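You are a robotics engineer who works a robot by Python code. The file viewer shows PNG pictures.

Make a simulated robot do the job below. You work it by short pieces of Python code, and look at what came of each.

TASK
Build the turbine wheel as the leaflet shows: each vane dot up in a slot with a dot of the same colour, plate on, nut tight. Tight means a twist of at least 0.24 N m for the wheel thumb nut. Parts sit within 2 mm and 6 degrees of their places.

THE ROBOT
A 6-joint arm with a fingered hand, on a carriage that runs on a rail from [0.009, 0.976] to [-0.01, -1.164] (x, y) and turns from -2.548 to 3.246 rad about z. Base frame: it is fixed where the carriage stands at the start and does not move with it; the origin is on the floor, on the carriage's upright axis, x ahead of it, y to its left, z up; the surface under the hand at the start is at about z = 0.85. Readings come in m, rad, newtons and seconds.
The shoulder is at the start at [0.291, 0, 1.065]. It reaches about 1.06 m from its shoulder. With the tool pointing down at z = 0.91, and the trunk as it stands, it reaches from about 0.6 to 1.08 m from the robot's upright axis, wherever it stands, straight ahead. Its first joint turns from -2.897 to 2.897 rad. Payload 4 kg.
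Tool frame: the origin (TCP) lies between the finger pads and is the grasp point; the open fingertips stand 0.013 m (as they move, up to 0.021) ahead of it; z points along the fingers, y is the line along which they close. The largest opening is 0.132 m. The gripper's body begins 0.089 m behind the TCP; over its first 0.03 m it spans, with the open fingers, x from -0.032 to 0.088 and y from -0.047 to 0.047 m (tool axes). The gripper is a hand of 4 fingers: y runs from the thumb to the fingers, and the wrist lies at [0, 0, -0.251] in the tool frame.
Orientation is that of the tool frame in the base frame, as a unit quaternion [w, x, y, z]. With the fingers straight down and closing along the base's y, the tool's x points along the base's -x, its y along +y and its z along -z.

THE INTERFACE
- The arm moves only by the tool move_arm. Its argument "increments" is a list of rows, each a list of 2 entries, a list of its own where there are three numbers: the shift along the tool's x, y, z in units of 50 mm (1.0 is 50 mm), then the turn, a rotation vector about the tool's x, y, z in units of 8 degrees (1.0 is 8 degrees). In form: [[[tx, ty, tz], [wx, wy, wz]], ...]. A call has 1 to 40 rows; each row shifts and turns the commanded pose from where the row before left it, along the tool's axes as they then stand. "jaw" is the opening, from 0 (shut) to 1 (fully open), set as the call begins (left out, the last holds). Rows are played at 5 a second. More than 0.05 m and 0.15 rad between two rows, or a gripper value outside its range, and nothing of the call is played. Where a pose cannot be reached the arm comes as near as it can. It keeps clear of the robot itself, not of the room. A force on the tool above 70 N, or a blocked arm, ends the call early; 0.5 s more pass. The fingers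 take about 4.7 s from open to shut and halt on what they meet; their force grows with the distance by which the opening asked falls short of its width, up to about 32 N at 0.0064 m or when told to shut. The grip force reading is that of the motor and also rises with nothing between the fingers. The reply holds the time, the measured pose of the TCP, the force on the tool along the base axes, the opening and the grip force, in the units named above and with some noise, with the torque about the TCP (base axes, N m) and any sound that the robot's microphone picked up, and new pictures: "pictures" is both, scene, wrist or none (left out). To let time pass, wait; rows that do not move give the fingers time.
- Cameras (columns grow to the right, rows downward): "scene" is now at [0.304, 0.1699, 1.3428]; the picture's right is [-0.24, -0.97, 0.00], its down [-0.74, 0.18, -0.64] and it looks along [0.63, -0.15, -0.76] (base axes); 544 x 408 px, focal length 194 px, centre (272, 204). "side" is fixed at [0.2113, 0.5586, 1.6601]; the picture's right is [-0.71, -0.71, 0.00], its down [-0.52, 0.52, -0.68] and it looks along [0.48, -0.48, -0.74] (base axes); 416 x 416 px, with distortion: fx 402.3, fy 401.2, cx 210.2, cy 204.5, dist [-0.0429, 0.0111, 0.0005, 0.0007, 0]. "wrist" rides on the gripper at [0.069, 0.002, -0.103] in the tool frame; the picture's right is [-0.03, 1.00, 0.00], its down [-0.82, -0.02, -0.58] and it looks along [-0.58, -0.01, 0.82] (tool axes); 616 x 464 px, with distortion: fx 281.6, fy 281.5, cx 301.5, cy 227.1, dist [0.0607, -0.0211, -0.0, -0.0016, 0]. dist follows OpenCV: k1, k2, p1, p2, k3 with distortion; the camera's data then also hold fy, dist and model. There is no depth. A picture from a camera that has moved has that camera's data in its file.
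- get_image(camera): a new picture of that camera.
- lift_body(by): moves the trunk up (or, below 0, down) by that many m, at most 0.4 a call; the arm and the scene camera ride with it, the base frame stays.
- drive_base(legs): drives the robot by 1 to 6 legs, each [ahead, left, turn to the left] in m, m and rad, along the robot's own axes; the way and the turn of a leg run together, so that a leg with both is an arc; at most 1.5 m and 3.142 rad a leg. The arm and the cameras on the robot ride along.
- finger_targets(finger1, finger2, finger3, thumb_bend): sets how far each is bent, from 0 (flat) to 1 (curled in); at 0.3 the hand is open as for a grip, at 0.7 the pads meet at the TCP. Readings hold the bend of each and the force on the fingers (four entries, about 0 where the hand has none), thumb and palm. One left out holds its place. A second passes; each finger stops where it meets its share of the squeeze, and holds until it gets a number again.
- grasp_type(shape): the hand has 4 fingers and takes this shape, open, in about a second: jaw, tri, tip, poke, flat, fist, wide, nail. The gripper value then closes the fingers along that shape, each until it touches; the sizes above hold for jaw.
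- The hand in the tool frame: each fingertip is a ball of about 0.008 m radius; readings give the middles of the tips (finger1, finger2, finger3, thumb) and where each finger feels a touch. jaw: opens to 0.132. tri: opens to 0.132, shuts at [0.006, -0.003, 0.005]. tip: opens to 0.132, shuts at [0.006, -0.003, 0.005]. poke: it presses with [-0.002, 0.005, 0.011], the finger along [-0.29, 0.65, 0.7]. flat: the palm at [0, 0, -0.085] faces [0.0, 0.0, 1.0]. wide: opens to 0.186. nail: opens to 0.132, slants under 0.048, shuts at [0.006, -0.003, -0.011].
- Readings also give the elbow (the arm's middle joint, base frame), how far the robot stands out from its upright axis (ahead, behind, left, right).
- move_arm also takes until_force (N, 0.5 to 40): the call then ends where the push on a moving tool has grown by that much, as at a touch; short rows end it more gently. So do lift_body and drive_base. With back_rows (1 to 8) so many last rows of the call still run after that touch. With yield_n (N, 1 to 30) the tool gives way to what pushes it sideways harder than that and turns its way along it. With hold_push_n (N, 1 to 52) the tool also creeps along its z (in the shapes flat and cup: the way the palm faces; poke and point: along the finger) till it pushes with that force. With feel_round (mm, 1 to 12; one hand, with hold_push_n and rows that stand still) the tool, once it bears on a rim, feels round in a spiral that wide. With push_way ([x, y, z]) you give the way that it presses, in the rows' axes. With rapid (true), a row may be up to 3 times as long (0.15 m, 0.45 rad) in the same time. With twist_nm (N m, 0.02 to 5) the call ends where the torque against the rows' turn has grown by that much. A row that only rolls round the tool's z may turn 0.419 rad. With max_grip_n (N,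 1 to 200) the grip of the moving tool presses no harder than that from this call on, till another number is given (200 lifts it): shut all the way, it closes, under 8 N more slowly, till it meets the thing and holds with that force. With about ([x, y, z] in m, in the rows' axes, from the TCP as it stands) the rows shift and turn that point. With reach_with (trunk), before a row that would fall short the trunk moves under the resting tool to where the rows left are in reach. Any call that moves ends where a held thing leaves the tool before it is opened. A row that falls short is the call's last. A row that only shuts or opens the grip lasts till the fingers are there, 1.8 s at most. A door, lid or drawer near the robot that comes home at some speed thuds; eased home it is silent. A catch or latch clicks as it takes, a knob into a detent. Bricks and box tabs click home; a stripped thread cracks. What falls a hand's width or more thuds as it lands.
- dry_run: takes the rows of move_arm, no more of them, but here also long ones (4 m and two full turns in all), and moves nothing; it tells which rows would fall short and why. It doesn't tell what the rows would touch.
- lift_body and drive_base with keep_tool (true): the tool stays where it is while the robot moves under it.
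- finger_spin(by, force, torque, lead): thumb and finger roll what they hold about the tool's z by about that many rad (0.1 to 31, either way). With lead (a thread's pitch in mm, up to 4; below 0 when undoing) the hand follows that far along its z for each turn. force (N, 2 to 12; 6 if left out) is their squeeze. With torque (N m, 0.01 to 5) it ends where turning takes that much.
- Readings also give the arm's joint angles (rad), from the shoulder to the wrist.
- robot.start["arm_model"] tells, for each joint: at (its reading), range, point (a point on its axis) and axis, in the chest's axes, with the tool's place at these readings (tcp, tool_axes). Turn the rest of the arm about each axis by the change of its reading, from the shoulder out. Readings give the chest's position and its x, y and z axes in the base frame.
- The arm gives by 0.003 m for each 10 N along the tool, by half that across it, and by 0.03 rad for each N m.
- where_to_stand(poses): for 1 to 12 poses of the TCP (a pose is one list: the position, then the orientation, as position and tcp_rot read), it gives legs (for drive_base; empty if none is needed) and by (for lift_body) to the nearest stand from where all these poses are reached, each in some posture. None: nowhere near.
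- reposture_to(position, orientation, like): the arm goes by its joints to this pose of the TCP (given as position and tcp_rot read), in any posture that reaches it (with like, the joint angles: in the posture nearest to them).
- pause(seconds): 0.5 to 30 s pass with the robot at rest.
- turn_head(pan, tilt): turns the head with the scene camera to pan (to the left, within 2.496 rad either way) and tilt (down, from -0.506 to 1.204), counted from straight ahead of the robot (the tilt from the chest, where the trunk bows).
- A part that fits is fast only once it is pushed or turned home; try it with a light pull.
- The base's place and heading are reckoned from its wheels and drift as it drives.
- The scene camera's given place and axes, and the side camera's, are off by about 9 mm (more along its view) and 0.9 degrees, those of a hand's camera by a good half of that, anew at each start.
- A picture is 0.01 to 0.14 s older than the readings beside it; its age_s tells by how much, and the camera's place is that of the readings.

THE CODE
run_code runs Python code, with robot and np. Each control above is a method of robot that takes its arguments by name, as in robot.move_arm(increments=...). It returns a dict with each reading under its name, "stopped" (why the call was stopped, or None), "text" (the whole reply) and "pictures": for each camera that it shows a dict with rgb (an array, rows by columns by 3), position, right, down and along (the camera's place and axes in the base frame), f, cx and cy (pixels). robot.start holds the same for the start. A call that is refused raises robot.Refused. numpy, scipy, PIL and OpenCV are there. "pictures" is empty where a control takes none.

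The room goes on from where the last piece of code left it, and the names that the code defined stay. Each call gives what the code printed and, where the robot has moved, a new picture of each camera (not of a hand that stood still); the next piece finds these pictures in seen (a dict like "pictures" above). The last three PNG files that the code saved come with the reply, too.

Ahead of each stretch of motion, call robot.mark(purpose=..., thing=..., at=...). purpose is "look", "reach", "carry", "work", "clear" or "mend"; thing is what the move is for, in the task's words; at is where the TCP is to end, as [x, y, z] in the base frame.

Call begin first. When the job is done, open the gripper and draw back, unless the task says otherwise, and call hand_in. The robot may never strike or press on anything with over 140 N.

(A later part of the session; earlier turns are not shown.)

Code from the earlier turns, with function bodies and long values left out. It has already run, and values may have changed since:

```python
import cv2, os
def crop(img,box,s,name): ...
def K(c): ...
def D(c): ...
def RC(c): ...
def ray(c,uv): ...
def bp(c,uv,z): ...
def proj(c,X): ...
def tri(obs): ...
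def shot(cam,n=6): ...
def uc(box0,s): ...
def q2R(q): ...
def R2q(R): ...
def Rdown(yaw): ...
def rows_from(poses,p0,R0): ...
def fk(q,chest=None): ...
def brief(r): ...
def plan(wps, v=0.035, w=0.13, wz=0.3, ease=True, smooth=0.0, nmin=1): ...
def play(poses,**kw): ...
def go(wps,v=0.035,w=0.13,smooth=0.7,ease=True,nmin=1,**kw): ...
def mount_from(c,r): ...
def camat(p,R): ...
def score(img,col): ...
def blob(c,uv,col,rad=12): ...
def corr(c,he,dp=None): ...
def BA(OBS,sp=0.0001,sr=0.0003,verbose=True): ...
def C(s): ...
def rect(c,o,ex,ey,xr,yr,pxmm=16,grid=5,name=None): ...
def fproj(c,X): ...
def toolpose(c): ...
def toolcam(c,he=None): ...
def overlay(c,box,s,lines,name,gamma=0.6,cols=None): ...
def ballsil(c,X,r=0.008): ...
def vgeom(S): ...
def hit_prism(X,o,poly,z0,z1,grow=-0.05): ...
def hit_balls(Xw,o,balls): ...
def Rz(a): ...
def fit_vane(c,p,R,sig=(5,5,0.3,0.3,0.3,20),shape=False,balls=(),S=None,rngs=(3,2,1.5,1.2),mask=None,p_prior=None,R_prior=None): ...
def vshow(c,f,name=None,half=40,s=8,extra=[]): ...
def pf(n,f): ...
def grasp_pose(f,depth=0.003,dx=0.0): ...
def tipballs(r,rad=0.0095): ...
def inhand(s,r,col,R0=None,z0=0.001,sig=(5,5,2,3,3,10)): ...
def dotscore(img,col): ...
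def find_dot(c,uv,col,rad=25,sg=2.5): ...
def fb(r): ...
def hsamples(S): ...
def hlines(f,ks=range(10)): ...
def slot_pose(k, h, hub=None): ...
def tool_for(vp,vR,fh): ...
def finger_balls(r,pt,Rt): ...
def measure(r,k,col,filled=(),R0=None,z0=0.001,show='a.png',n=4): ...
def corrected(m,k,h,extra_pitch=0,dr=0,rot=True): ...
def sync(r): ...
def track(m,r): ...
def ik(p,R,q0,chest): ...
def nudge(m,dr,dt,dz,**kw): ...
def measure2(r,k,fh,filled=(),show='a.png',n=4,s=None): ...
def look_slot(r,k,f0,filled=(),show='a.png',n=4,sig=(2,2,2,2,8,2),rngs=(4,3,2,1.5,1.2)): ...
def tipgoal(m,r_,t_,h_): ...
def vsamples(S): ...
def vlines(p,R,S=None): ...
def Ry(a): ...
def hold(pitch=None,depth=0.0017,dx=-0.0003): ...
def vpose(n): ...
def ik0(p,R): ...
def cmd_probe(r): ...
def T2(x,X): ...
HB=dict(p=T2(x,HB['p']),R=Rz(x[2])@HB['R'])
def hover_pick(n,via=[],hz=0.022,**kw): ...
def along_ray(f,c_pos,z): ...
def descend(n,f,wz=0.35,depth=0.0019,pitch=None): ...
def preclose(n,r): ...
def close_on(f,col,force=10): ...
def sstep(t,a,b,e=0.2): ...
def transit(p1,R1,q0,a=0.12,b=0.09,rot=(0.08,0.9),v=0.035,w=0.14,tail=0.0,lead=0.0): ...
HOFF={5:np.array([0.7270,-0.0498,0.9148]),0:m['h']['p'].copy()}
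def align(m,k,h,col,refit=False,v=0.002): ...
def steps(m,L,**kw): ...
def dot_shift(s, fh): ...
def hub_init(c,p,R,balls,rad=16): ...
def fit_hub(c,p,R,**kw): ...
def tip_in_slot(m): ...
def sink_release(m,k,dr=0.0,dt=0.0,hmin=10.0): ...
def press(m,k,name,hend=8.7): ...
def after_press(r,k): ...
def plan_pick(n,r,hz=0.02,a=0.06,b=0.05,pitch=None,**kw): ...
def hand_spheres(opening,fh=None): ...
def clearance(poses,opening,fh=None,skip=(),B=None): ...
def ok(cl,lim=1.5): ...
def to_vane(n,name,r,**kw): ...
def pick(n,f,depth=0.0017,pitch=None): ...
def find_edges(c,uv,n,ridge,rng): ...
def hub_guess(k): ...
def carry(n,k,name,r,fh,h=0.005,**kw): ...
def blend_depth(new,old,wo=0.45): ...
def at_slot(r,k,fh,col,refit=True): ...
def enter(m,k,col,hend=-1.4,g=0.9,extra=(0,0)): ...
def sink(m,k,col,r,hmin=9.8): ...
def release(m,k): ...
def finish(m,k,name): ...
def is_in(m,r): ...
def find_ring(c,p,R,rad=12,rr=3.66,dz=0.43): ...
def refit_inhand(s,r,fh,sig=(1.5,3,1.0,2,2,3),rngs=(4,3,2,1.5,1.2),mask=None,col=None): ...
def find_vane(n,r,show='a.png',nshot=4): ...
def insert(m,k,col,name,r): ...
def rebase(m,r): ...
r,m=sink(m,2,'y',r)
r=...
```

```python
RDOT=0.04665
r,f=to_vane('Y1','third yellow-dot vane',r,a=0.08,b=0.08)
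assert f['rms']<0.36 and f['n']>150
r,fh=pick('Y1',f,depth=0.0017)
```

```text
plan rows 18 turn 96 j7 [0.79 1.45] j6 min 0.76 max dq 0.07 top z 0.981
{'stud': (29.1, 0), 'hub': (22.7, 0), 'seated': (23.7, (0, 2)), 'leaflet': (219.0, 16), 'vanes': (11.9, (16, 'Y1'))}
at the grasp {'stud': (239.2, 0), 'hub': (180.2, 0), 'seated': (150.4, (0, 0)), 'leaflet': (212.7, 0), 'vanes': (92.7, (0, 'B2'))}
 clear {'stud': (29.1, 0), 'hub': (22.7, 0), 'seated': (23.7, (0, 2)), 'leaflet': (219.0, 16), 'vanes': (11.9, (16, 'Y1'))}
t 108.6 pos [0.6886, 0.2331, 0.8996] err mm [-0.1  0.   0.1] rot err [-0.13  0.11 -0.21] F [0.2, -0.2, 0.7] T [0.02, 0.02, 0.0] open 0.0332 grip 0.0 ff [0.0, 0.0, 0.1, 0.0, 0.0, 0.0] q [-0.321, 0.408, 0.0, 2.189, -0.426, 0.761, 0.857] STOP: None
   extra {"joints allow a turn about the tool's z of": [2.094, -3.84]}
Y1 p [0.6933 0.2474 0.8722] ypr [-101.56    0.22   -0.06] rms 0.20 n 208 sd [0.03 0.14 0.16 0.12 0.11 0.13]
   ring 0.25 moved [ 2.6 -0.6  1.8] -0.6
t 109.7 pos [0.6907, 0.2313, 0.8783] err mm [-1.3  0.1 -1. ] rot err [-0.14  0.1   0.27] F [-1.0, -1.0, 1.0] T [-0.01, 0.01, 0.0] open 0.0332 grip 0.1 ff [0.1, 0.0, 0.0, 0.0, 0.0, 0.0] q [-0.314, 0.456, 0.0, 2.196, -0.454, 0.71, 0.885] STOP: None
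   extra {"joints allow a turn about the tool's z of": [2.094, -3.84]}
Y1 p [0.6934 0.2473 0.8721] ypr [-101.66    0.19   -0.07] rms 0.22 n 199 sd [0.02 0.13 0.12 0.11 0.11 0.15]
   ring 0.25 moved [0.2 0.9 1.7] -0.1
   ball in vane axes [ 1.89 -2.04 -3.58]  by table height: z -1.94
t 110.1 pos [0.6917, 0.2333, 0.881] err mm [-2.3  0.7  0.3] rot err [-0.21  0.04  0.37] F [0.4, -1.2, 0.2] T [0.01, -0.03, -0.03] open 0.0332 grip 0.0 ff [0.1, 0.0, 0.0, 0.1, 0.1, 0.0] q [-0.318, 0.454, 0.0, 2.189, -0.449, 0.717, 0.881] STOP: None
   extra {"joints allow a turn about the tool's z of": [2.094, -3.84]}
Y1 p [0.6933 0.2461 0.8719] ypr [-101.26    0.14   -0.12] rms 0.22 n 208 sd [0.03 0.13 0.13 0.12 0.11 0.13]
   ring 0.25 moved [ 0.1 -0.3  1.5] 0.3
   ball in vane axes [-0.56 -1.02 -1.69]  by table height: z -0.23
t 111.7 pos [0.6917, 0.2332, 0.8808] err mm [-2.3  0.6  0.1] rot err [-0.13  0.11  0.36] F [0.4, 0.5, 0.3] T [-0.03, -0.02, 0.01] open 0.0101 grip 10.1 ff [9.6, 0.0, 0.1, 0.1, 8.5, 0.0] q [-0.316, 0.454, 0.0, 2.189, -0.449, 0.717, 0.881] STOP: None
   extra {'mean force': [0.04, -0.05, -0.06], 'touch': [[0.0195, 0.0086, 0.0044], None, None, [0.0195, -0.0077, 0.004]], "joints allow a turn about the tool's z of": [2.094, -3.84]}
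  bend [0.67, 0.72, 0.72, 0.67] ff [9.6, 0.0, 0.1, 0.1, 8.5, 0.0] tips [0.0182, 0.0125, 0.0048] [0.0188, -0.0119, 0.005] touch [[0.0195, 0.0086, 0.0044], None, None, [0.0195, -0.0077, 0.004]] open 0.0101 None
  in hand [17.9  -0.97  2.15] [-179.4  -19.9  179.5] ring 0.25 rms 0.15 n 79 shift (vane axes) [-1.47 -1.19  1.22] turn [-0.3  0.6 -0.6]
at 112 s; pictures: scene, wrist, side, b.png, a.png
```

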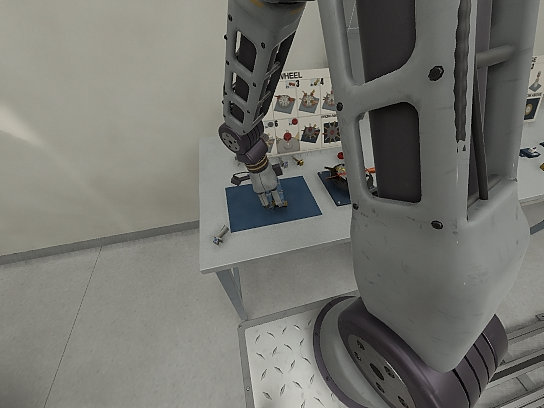

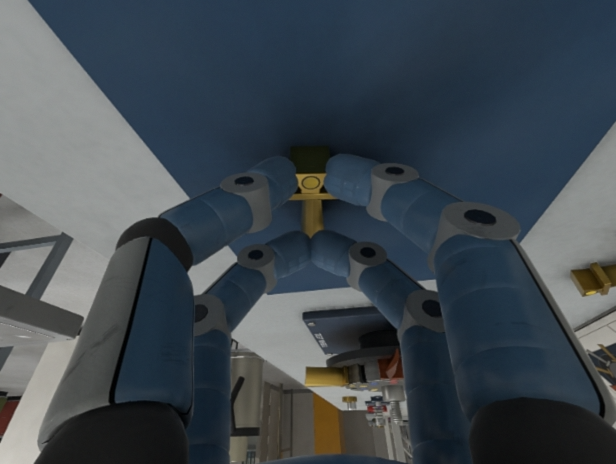

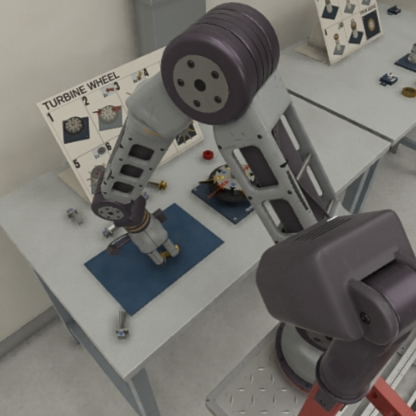

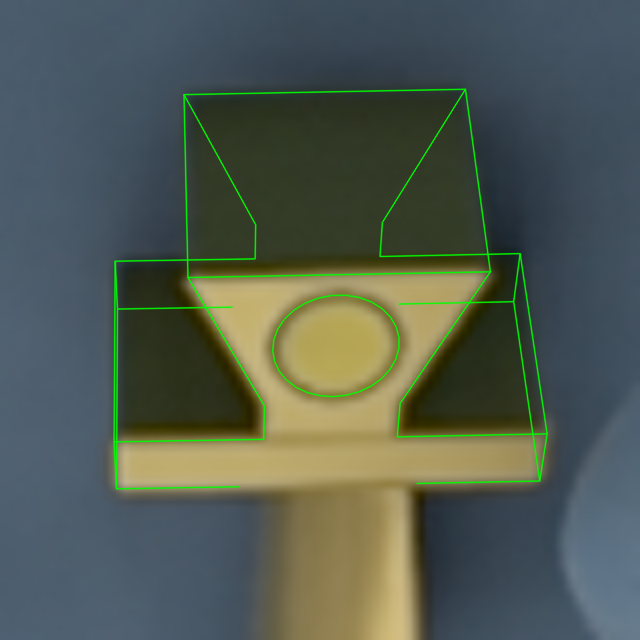

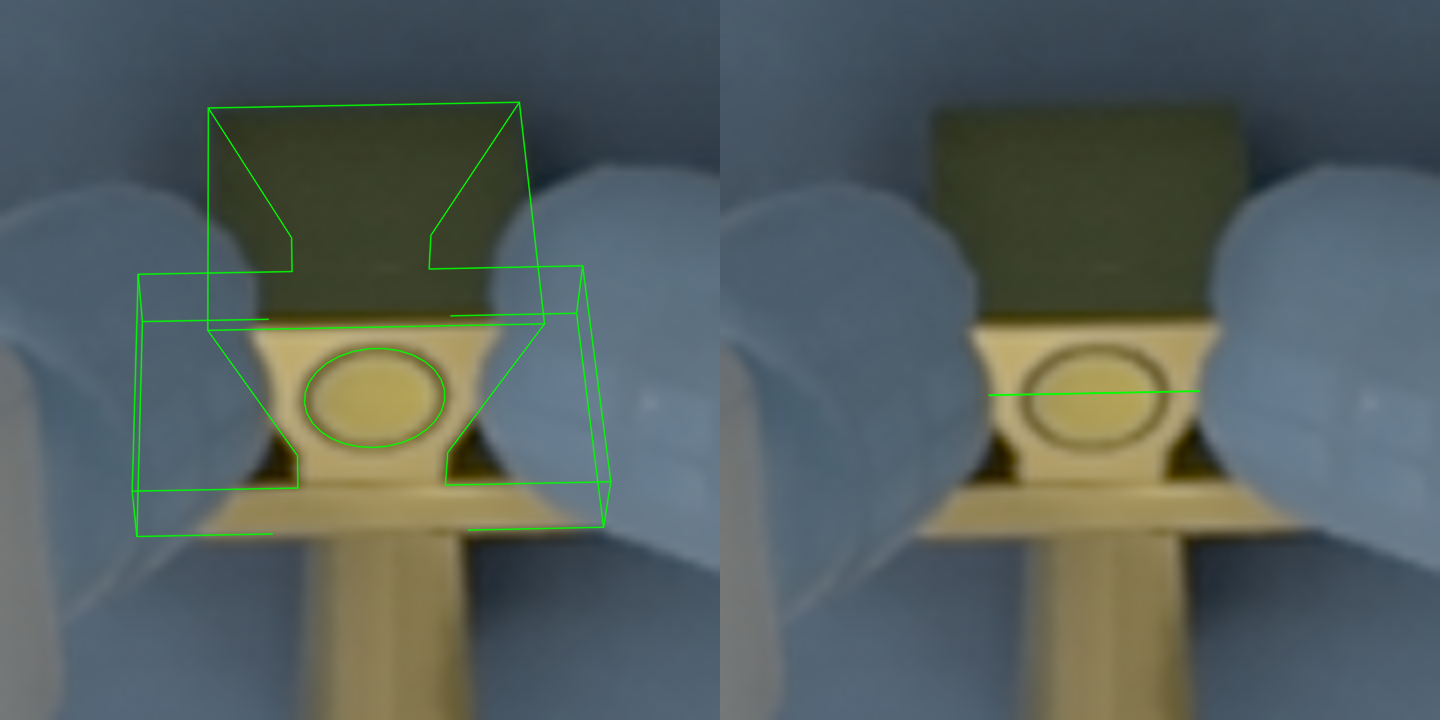

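```python
HOFF.pop(5,None)
def hub_guess(k):
    if len(HOFF)<5:
        wts={j:np.exp(2.5*np.cos(np.radians(36*(j-k)))) for j in HOFF}; p=sum(wts[j]*HOFF[j] for j in HOFF)+0.6*HB['p']; return dict(p=p/(sum(wts.values())+0.6)+[0.001,0,-0.0005],R=HB['R'])
    A=lambda j:[1,np.cos(np.radians(36*j)),np.sin(np.radians(36*j))]
    x=np.linalg.lstsq(np.array([A(j) for j in HOFF]),np.array(list(HOFF.values())),rcond=None)[0]; return dict(p=np.array(A(k))@x+[0.001,0,-0.0005],R=HB['R'])
r,m=carry('Y1',4,'third yellow-dot vane',r,fh,a=0.16,b=0.07)
print('--'); assert m['fh']['rms']<0.38 and m['h']['n']>200
r,m=insert(m,4,'y','third yellow-dot vane',r)
```

```text
plan rows 18 turn -24 j7 [0.5  0.87] j6 min 0.73 max dq 0.08 top z 1.006
 clear {'stud': (16.4, 13), 'hub': (3.3, 17), 'seated': (6.3, (17, 5)), 'leaflet': (213.4, 0), 'vanes': (94.0, (0, 'B2'))}
t 115.7 pos [0.6932, -0.0993, 0.944] err mm [-1.8  0.6 -0.1] rot err [-0.    0.41  0.27] F [0.6, -0.7, -0.3] T [0.0, 0.0, 0.0] open 0.01 grip 10.1 ff [9.7, 0.0, 0.0, 0.0, 8.6, 0.1] q [0.429, 0.438, 0.0, 1.97, -0.463, 0.855, 0.515] STOP: None
   extra {'touch': [[0.0186, 0.009, 0.0047], None, None, [0.0206, -0.0081, 0.0036]], "joints allow a turn about the tool's z of": [2.443, -3.491]}
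  bend [0.67, 0.72, 0.72, 0.67] ff [9.7, 0.0, 0.0, 0.0, 8.6, 0.1] tips [0.0182, 0.0125, 0.0048] [0.0188, -0.0119, 0.005] touch [[0.0186, 0.009, 0.0047], None, None, [0.0206, -0.0081, 0.0036]] open 0.01 None
  in hand [17.84 -0.99  2.06] [-179.6  -21.7  179.6] ring 0.12 rms 0.29 n 99 shift (vane axes) [ 0.02 -0.02  0.11] turn [0.  1.8 0.2]
 hub p [ 0.7273 -0.0481  0.9142] ypr [89.64  0.04 -0.03] rms 0.25 n 260 sd [0.03 0.02 0.05 0.1  0.07 0.05]
 underside in slot axes mm [0.12 0.96 4.57] turn deg [-0.35  1.47  0.53]
 true-cmd mm [-1.72 -3.1   0.25] dq mrad [-3.1 -0.8  0.   2.7 -3.   1.8 -3.4] step [ -36.5  -64.6    0.    73.4 -389.9 -250.5 -927.4]
--
t 116.2 pos [0.6927, -0.0992, 0.9419] err mm [-1.7 -0.6  0.7] rot err [-0.02  0.06  0.08] F [-1.1, 0.1, 0.2] T [-0.03, 0.05, -0.02] open 0.01 grip 9.7 ff [9.7, 0.0, 0.1, 0.0, 8.6, 0.1] q [0.417, 0.443, 0.0, 1.976, -0.49, 0.859, 0.564] STOP: None
   extra {'touch': [[0.0187, 0.0089, 0.0044], None, None, [0.0209, -0.008, 0.0037]], "joints allow a turn about the tool's z of": [2.443, -3.491]}
  bend [0.67, 0.72, 0.72, 0.67] ff [9.7, 0.0, 0.1, 0.0, 8.6, 0.1] tips [0.0182, 0.0125, 0.0048] [0.0188, -0.0119, 0.005] touch [[0.0187, 0.0089, 0.0044], None, None, [0.0209, -0.008, 0.0037]] open 0.01 None
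 hub p [ 0.729  -0.0476  0.9152] ypr [89.73 -0.01 -0.13] rms 0.25 n 256 sd [0.03 0.02 0.05 0.09 0.07 0.05]
 underside in slot axes mm [-0.05  0.26  2.11] turn deg [ 0.06  0.27 -0.33]
 true-cmd mm [-1.53 -3.24  1.15] dq mrad [-1.  -3.1  0.   3.4  2.7  1.5 -4.1] step [-14.1   7.3   0.    5.3 -32.7   4.3  49.7]
 top moved in hand px [0. 0.] match 1.00
t 117.1 pos [0.6918, -0.0984, 0.9376] err mm [-2.4  0.  -0.1] rot err [-0.02  0.06  0.08] F [0.3, 0.8, -0.5] T [-0.02, -0.01, 0.0] open 0.01 grip 10.1 ff [9.8, 0.0, 0.0, 0.1, 8.6, 0.0] q [0.417, 0.449, 0.0, 1.981, -0.496, 0.848, 0.569] STOP: None
   extra {'touch': [[0.0189, 0.0086, 0.0051], None, None, [0.0195, -0.0078, 0.0049]], "joints allow a turn about the tool's z of": [2.443, -3.491]}
  bend [0.67, 0.72, 0.72, 0.67] ff [9.8, 0.0, 0.0, 0.1, 8.6, 0.0] tips [0.0182, 0.0125, 0.0048] [0.0188, -0.0119, 0.005] touch [[0.0189, 0.0086, 0.0051], None, None, [0.0195, -0.0078, 0.0049]] open 0.01 None
 hub p [ 0.7291 -0.0471  0.914 ] ypr [89.8  -0.06 -0.22] rms 0.28 n 246 sd [0.03 0.02 0.04 0.08 0.07 0.05]
 underside in slot axes mm [ 0.32 -0.28 -1.91] turn deg [ 0.17  0.18 -0.28]
 true-cmd mm [-1.99 -3.3   0.64] dq mrad [-0.9 -2.7  0.   5.5  0.2 -2.  -4.5] step [-0.1  5.6  0.   2.9 -3.5 -7.5  5.5]
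 top moved in hand px [0. 0.] match 1.00
t 117.9 pos [0.6927, -0.0978, 0.9352] err mm [-1.9  0.6 -0.3] rot err [-0.02  0.06  0.08] F [-0.6, 0.4, -0.5] T [0.02, -0.01, 0.02] open 0.01 grip 10.3 ff [10.2, 0.0, 0.0, 0.0, 8.5, 0.0] q [0.415, 0.452, 0.0, 1.983, -0.497, 0.845, 0.574] STOP: None
   extra {'touch': [[0.0189, 0.0096, 0.0059], None, None, [0.0209, -0.0084, 0.004]], "joints allow a turn about the tool's z of": [2.443, -3.491]}
  bend [0.67, 0.72, 0.72, 0.67] ff [10.2, 0.0, 0.0, 0.0, 8.5, 0.0] tips [0.0182, 0.0125, 0.0048] [0.0188, -0.0119, 0.005] touch [[0.0189, 0.0096, 0.0059], None, None, [0.0209, -0.0084, 0.004]] open 0.01 None
 hub p [ 0.7284 -0.0485  0.9152] ypr [89.84 -0.01 -0.21] rms 0.30 n 240 sd [0.03 0.02 0.04 0.08 0.06 0.04]
 underside in slot axes mm [-0.51 -0.49 -4.18] turn deg [ 0.09  0.17 -0.32]
 true-cmd mm [-1.99 -2.59  0.58] dq mrad [-2.5 -3.8  0.   6.9  1.1 -1.1 -2.8] step [-0.4  4.1  0.   0.6 -1.9 -4.   3.3]
 top moved in hand px [0. 0.] match 0.99
t 119.8 pos [0.6924, -0.1006, 0.9456] err mm [-1.6 -0.9 -0.9] rot err [-0.02  0.06  0.08] F [0.2, -0.4, -0.4] T [0.01, 0.02, 0.02] open 0.0228 grip 0.0 ff [0.0, 0.0, 0.0, 0.1, 0.1, 0.0] q [0.421, 0.435, 0.0, 1.974, -0.487, 0.866, 0.553] STOP: None
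   extra {"joints allow a turn about the tool's z of": [2.443, -3.491]}
  bend [0.63, 0.64, 0.63, 0.63] ff [0.0, 0.0, 0.0, 0.1, 0.1, 0.0] tips [0.0179, 0.0186, 0.0049] [0.0177, -0.0193, 0.0061] touch None open 0.0228 None
 hub p [ 0.7281 -0.0483  0.9148] ypr [89.65  0.01 -0.07] rms 0.23 n 229 sd [0.03 0.03 0.05 0.1  0.09 0.05]
 dot [50.07 -0.32  7.67] back-bottom [42.37  0.31 -8.21] turn [ 2.3 10.1  0.2] rms 0.14 tips [49.3 19.7 21.3] [ 50.  -18.2  20. ]
t 122.5 pos [0.6942, -0.0958, 0.9352] err mm [-1.7  0.8  0.8] rot err [-0.02  0.06  0.08] F [-0.1, 0.0, 0.2] T [0.01, -0.02, 0.0] open 0.0001 grip 2.9 ff [0.0, 0.0, 0.0, 0.0, 0.1, 0.0] q [0.41, 0.454, 0.0, 1.979, -0.496, 0.846, 0.576] STOP: None
   extra {"joints allow a turn about the tool's z of": [2.443, -3.491]}
  bend [0.71, 0.71, 0.71, 0.69] ff [0.0, 0.0, 0.0, 0.0, 0.1, 0.0] tips [0.0185, 0.0055, 0.0051] [0.0177, -0.0081, 0.0049] touch None open 0.0001 None
 tip [44.3  0.2 10.1]
DONE 4
at 123 s; pictures: scene, wrist, side, c.png, b.png, a.png
```

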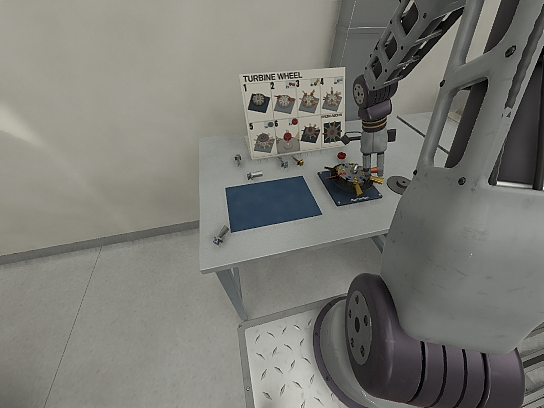

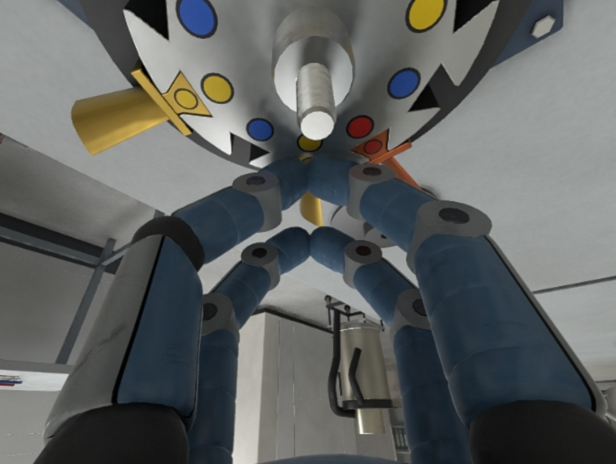

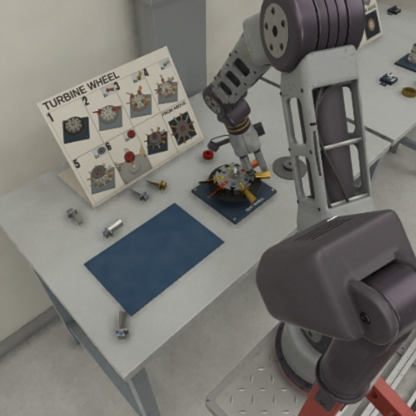

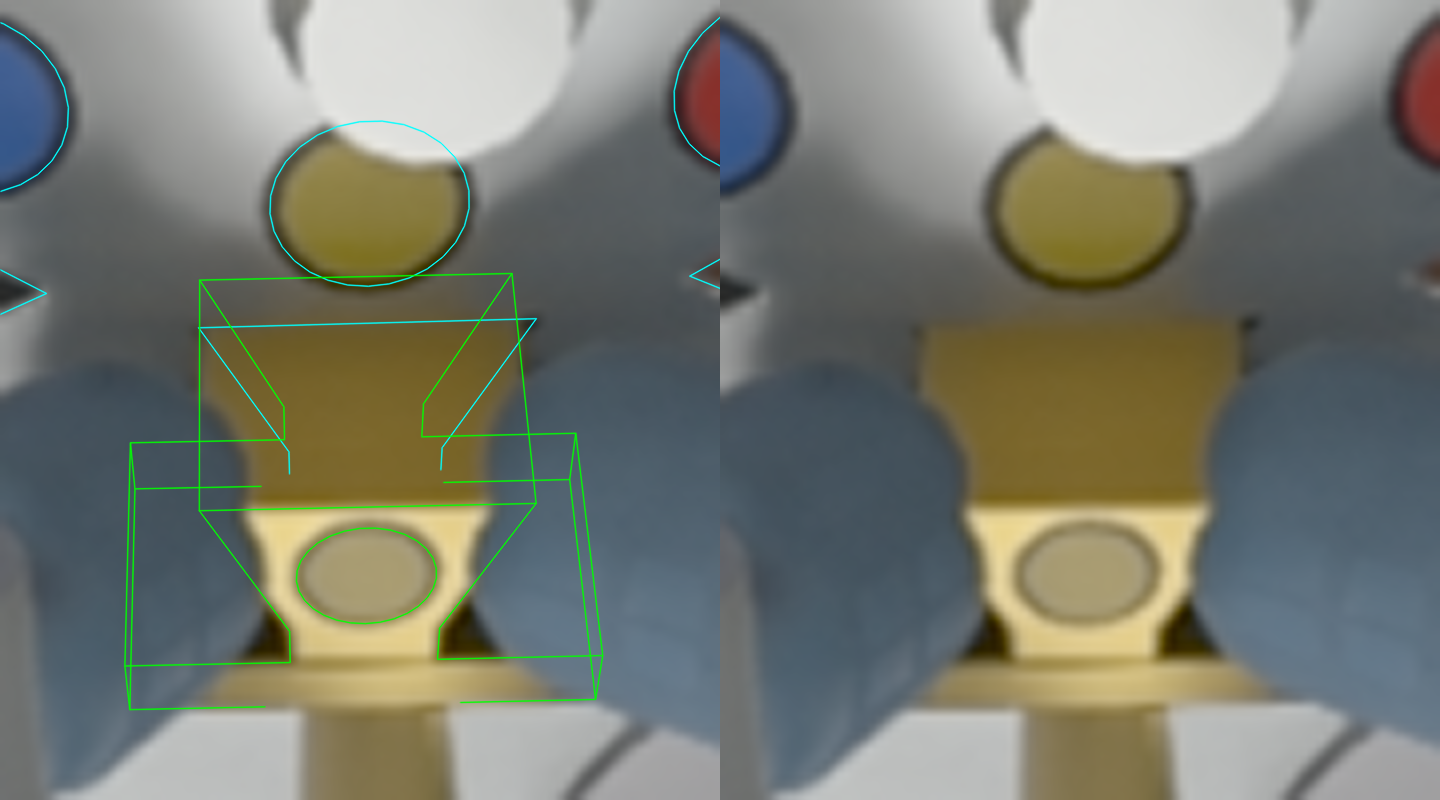

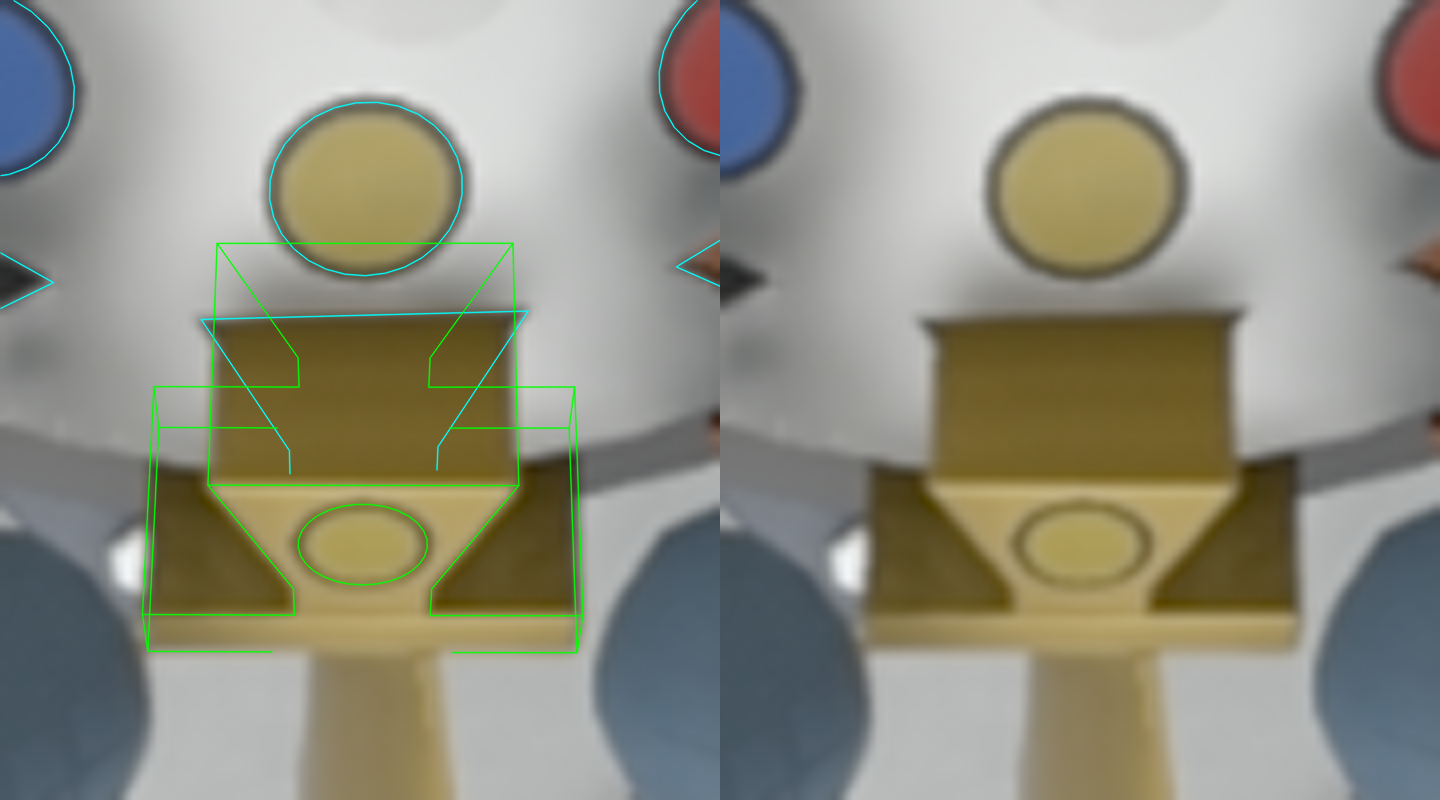

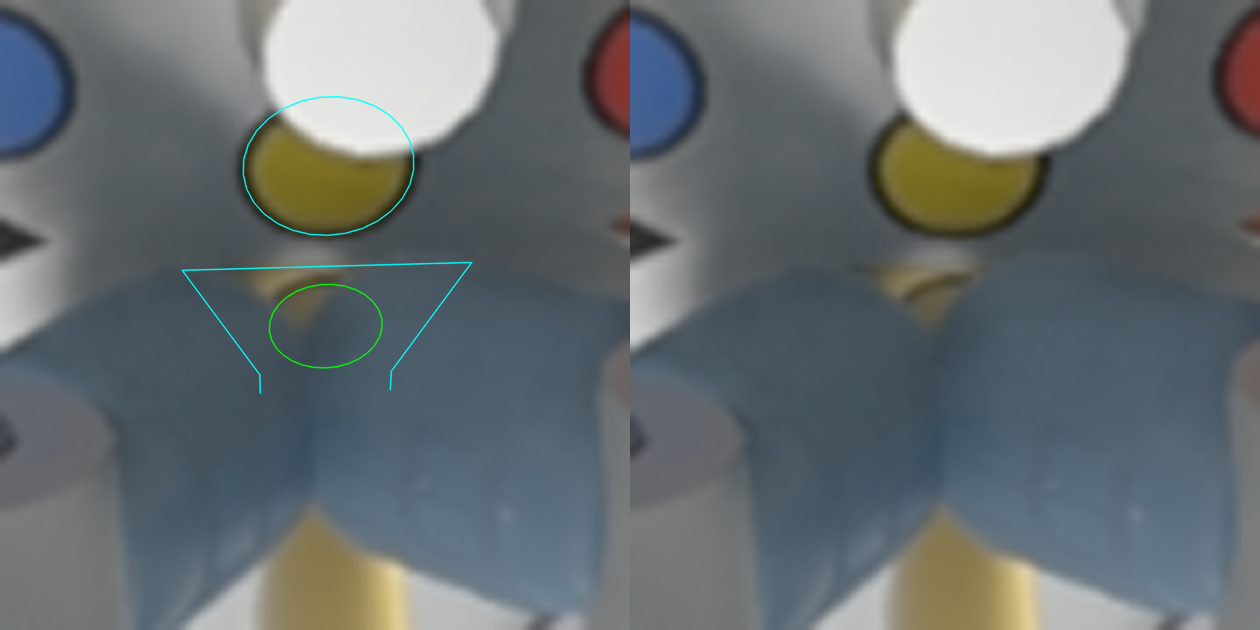

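```python
r,f=to_vane('Y3','fourth yellow-dot vane',r,a=0.09,b=0.11)
assert f['rms']<0.38 and f['n']>150
r,fh=pick('Y3',f,depth=0.0019)
```

```text
plan rows 25 turn 151 j7 [-2.62  0.57] j6 min 0.47 max dq 0.23 top z 0.995
{'stud': (16.8, 2), 'hub': (25.7, 0), 'seated': (27.3, (0, 5)), 'leaflet': (44.9, 23), 'vanes': (11.9, (23, 'Y3'))}
at the grasp {'stud': (81.3, 0), 'hub': (47.7, 0), 'seated': (20.1, (0, 9)), 'leaflet': (35.2, 0), 'vanes': (12.7, (0, 'B4'))}
 clear {'stud': (16.8, 2), 'hub': (25.7, 0), 'seated': (27.3, (0, 5)), 'leaflet': (44.9, 23), 'vanes': (11.9, (23, 'Y3'))}
t 127.9 pos [0.8942, 0.0835, 0.8984] err mm [-2.6  1.   0.7] rot err [0.1  0.27 0.18] F [-0.2, 0.0, 0.2] T [-0.01, -0.01, -0.01] open 0.0347 grip 0.1 ff [0.0, 0.1, 0.0, 0.1, 0.0, 0.0] q [0.237, 0.588, 0.0, 1.843, 0.442, 0.492, -2.613] STOP: None
   extra {"joints allow a turn about the tool's z of": [5.585, -0.349]}
Y3 p [0.8821 0.0746 0.8682] ypr [23.43  0.1  -0.03] rms 0.19 n 259 sd [0.09 0.05 0.13 0.1  0.1  0.11]
   ring 0.24 moved [-1.4 -0.9 -0.4] -1.4
t 128.8 pos [0.8944, 0.0823, 0.876] err mm [-2.1  1.5  0.2] rot err [0.07 0.32 0.22] F [0.4, -0.9, 0.0] T [0.01, 0.02, 0.0] open 0.0347 grip 0.0 ff [0.0, 0.1, 0.0, 0.0, 0.1, 0.0] q [0.237, 0.625, 0.0, 1.852, 0.473, 0.447, -2.627] STOP: None
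   extra {"joints allow a turn about the tool's z of": [5.585, -0.349]}
Y3 p [0.8819 0.0735 0.868 ] ypr [23.29  0.2  -0.14] rms 0.25 n 252 sd [0.09 0.05 0.1  0.1  0.1  0.11]
   ring 0.24 moved [-0.  -1.  -0.6] -0.1
   ball in vane axes [-0.11  0.49 -1.23]  by table height: z -1.87
t 130.5 pos [0.8944, 0.0822, 0.8765] err mm [-2.1  1.4  0.7] rot err [0.07 0.32 0.22] F [-0.3, 0.3, 0.1] T [0.0, 0.0, 0.03] open 0.0104 grip 7.4 ff [6.4, 0.1, 0.0, 0.0, 5.3, 0.0] q [0.237, 0.625, 0.0, 1.852, 0.473, 0.445, -2.627] STOP: None
   extra {'mean force': [-0.07, -0.16, 0.12], 'touch': [[0.0185, 0.0083, 0.0054], None, None, [0.0199, -0.0082, 0.0036]], "joints allow a turn about the tool's z of": [5.585, -0.349]}
  bend [0.67, 0.71, 0.71, 0.66] ff [6.4, 0.1, 0.0, 0.0, 5.3, 0.0] tips [0.018, 0.0128, 0.0049] [0.018, -0.013, 0.0043] touch [[0.0185, 0.0083, 0.0054], None, None, [0.0199, -0.0082, 0.0036]] open 0.0104 None
  in hand [18.33 -1.48  3.89] [ 179.2  -19.8 -179.6] ring 0.25 rms 0.21 n 93 shift (vane axes) [-0.85 -0.2  -0.11] turn [0.5 0.7 1. ]
at 131 s; pictures: scene, wrist, side, b.png, a.png
```

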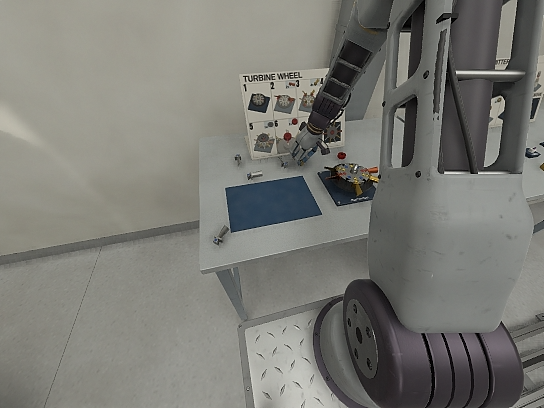

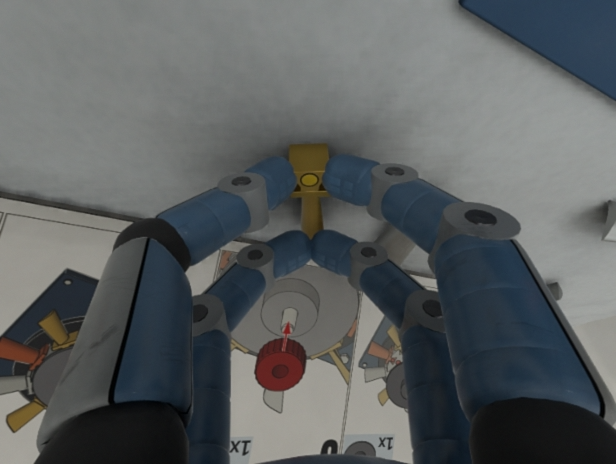

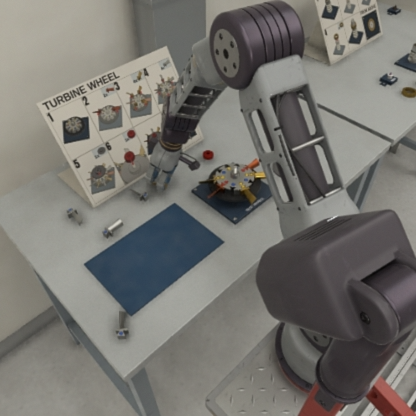

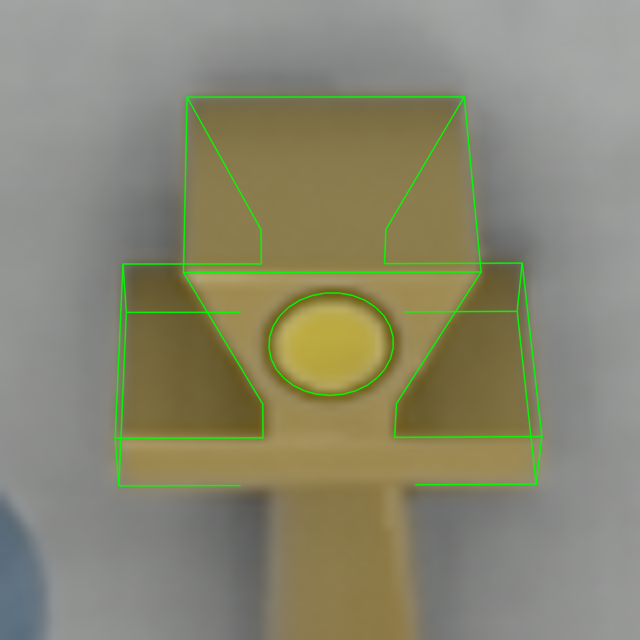

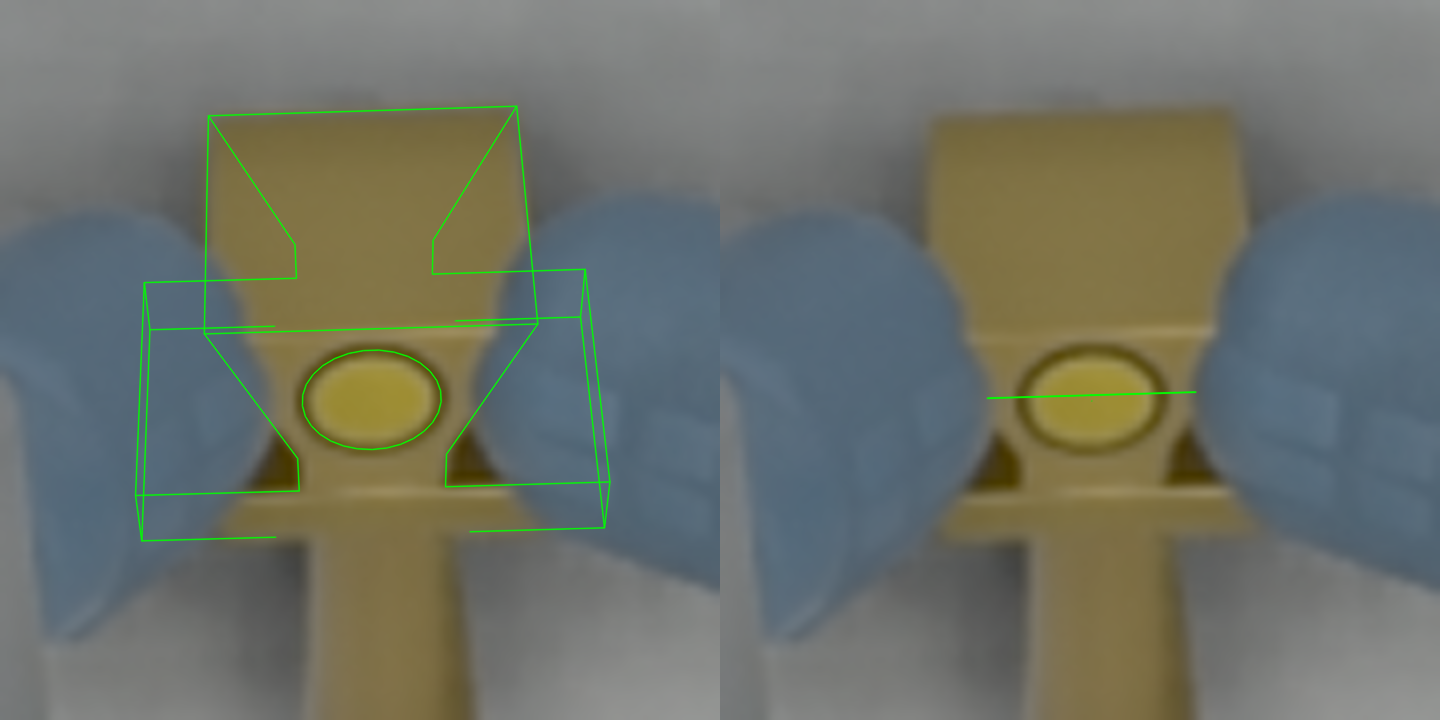

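```python
r,m=carry('Y3',7,'fourth yellow-dot vane',r,fh,a=0.12,b=0.03)
print('--'); assert m['fh']['rms']<0.38 and m['h']['n']>200 and np.abs(m['rel']).max()<6
r,m=insert(m,7,'y','fourth yellow-dot vane',r)
```

```text
plan rows 13 turn -42 j7 [-2.63 -1.8 ] j6 min 0.37 max dq 0.15 top z 0.975
 clear {'stud': (26.9, 12), 'hub': (3.6, 12), 'seated': (20.4, (0, 9)), 'leaflet': (25.8, 0), 'vanes': (22.4, (0, 'B4'))}
t 133.5 pos [0.7914, -0.069, 0.9452] err mm [ 0.2  0.5 -1. ] rot err [ 0.02  0.24 -0.04] F [-0.3, 0.5, -0.6] T [0.01, 0.03, -0.02] open 0.0091 grip 10.3 ff [10.2, 0.0, 0.1, 0.0, 8.8, 0.0] q [0.478, 0.389, 0.0, 2.044, 0.127, 0.374, -1.831] STOP: None
   extra {'touch': [[0.0192, 0.0085, 0.0052], None, None, [0.0183, -0.0082, 0.005]], "joints allow a turn about the tool's z of": [4.887, -1.047]}
  bend [0.68, 0.71, 0.72, 0.67] ff [10.2, 0.0, 0.1, 0.0, 8.8, 0.0] tips [0.0181, 0.0113, 0.0054] [0.018, -0.013, 0.0043] touch [[0.0192, 0.0085, 0.0052], None, None, [0.0183, -0.0082, 0.005]] open 0.0091 None
  in hand [17.62 -1.84  5.21] [-178.9  -23.7  179.3] ring 0.24 rms 0.35 n 82 shift (vane axes) [ 1.11 -0.37 -1.01] turn [-0.4  4.  -1.8]
 hub p [ 0.7264 -0.0521  0.9155] ypr [89.54  0.02  0.03] rms 0.26 n 265 sd [0.03 0.03 0.07 0.09 0.08 0.05]
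 underside in slot axes mm [2.63 1.27 4.64] turn deg [-0.41  4.04 -1.71]
 true-cmd mm [1.01 1.06 0.64] dq mrad [-5.  -2.4  0.   2.4 -6.6  4.   7.4] step [   65.5   -64.4     0.     65.5   631.7  -476.1 -2415.2]
--
t 134.7 pos [0.7849, -0.0694, 0.9454] err mm [-1.6 -0.4  1.6] rot err [-0.09  0.39  0.18] F [0.0, 0.6, -0.2] T [-0.01, 0.02, 0.01] open 0.0091 grip 10.1 ff [10.1, 0.0, 0.1, 0.1, 8.9, 0.0] q [0.499, 0.368, 0.0, 2.108, 0.307, 0.276, -2.054] STOP: None
   extra {'touch': [[0.0192, 0.0078, 0.0052], None, None, [0.0181, -0.0078, 0.0052]], "joints allow a turn about the tool's z of": [5.061, -0.873]}
  bend [0.68, 0.71, 0.72, 0.67] ff [10.1, 0.0, 0.1, 0.1, 8.9, 0.0] tips [0.0181, 0.0113, 0.0054] [0.018, -0.013, 0.0043] touch [[0.0192, 0.0078, 0.0052], None, None, [0.0181, -0.0078, 0.0052]] open 0.0091 None
 hub p [ 0.728  -0.0518  0.9142] ypr [89.56  0.14  0.13] rms 0.28 n 249 sd [0.04 0.03 0.06 0.08 0.07 0.05]
 underside in slot axes mm [-0.45 -0.79  2.32] turn deg [-0.02  0.06  0.29]
 true-cmd mm [0.34 0.45 1.76] dq mrad [ -3.5  -4.5   0.    0.2 -16.2   8.7  11.1] step [  19.5  -18.9    0.    66.2  189.5 -102.7 -226.7]
 top moved in hand px [0. 0.] match 0.98
t 135.7 pos [0.7854, -0.0677, 0.9392] err mm [-1.7  0.8 -0.9] rot err [-0.07  0.5   0.18] F [0.0, -0.6, -0.8] T [0.01, 0.0, 0.01] open 0.0091 grip 9.9 ff [9.8, 0.0, 0.0, 0.0, 8.9, 0.0] q [0.497, 0.377, 0.0, 2.112, 0.316, 0.265, -2.059] STOP: None
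   extra {'touch': [[0.0188, 0.0071, 0.0049], None, None, [0.0188, -0.0084, 0.0038]], "joints allow a turn about the tool's z of": [5.061, -0.873]}
  bend [0.68, 0.71, 0.72, 0.67] ff [9.8, 0.0, 0.0, 0.0, 8.9, 0.0] tips [0.0181, 0.0113, 0.0054] [0.018, -0.013, 0.0043] touch [[0.0188, 0.0071, 0.0049], None, None, [0.0188, -0.0084, 0.0038]] open 0.0091 None
 hub p [ 0.7275 -0.0525  0.9158] ypr [89.51  0.1   0.21] rms 0.34 n 219 sd [0.04 0.03 0.06 0.08 0.07 0.05]
 underside in slot axes mm [-0.04  0.3  -2.28] turn deg [-0.01 -0.    0.26]
 true-cmd mm [0.46 0.82 0.88] dq mrad [ -3.9  -2.5   0.    2.2 -15.9   6.6  13.8] step [-1.6  7.   0.   2.1  8.7 -8.9 -7.7]
 top moved in hand px [0. 0.] match 0.97
t 136.6 pos [0.7856, -0.068, 0.9374] err mm [-1.4  0.7  1.6] rot err [-0.06  0.39  0.07] F [-0.1, -0.8, 0.2] T [-0.01, 0.0, 0.0] open 0.0091 grip 10.1 ff [9.8, 0.1, 0.1, 0.1, 9.1, 0.1] q [0.497, 0.384, 0.0, 2.114, 0.326, 0.257, -2.07] STOP: None
   extra {'touch': [[0.0201, 0.0081, 0.005], None, None, [0.0188, -0.0088, 0.0046]], "joints allow a turn about the tool's z of": [5.061, -0.873]}
  bend [0.68, 0.71, 0.72, 0.67] ff [9.8, 0.1, 0.1, 0.1, 9.1, 0.1] tips [0.0181, 0.0113, 0.0054] [0.018, -0.013, 0.0043] touch [[0.0201, 0.0081, 0.005], None, None, [0.0188, -0.0088, 0.0046]] open 0.0091 None
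 hub p [ 0.7272 -0.0516  0.9151] ypr [89.49  0.04  0.29] rms 0.31 n 211 sd [0.03 0.03 0.05 0.08 0.07 0.05]
 underside in slot axes mm [ 0.26  0.09 -5.93] turn deg [-0.08 -0.02  0.21]
 true-cmd mm [0.74 0.78 1.53] dq mrad [ -4.2  -3.4   0.    1.3 -20.1   8.7  17.8] step [  0.3   7.8   0.    2.9  14.2 -10.  -15. ]
 top moved in hand px [0. 0.] match 0.85
t 138.4 pos [0.7872, -0.0704, 0.9471] err mm [-1.1 -0.   0.9] rot err [-0.06  0.39  0.07] F [0.1, 0.2, -0.3] T [0.0, 0.03, -0.02] open 0.022 grip 0.1 ff [0.0, 0.0, 0.0, 0.1, 0.0, 0.0] q [0.501, 0.368, 0.0, 2.1, 0.3, 0.284, -2.046] STOP: None
   extra {"joints allow a turn about the tool's z of": [5.061, -0.873]}
  bend [0.63, 0.64, 0.64, 0.63] ff [0.0, 0.0, 0.0, 0.1, 0.0, 0.0] tips [0.0177, 0.0194, 0.0054] [0.0179, -0.019, 0.0058] touch None open 0.022 None
 hub p [ 0.7278 -0.0522  0.9147] ypr [89.56  0.06  0.17] rms 0.27 n 213 sd [0.04 0.04 0.07 0.09 0.09 0.06]
 dot [51.26  0.85  3.92] back-bottom [39.89  0.94 -9.6 ] turn [-1.5 24.3 -3.5] rms 0.50 tips [48.2 19.4 21.5] [ 49.  -19.   20.9]
t 141.1 pos [0.7852, -0.0685, 0.9347] err mm [-0.8  0.3  1.3] rot err [0.04 0.48 0.2 ] F [-0.6, 1.3, 2.1] T [0.04, 0.06, -0.01] open 0.0 grip 3.1 ff [6.2, 0.0, 0.0, 0.0, 0.1, 0.0] q [0.499, 0.386, 0.0, 2.115, 0.337, 0.253, -2.084] STOP: None
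   extra {'touch': [[0.0198, 0.0017, 0.0102], None, None, None], "joints allow a turn about the tool's z of": [5.061, -0.873]}
  bend [0.71, 0.71, 0.71, 0.7] ff [6.2, 0.0, 0.0, 0.0, 0.1, 0.0] tips [0.0178, 0.0059, 0.0049] [0.0184, -0.0056, 0.0053] touch [[0.0198, 0.0017, 0.0102], None, None, None] open 0.0 None
 tip [46.2  0.4  8.8]
DONE 7
at 141 s; pictures: scene, wrist, side, c.png, b.png, a.png
```

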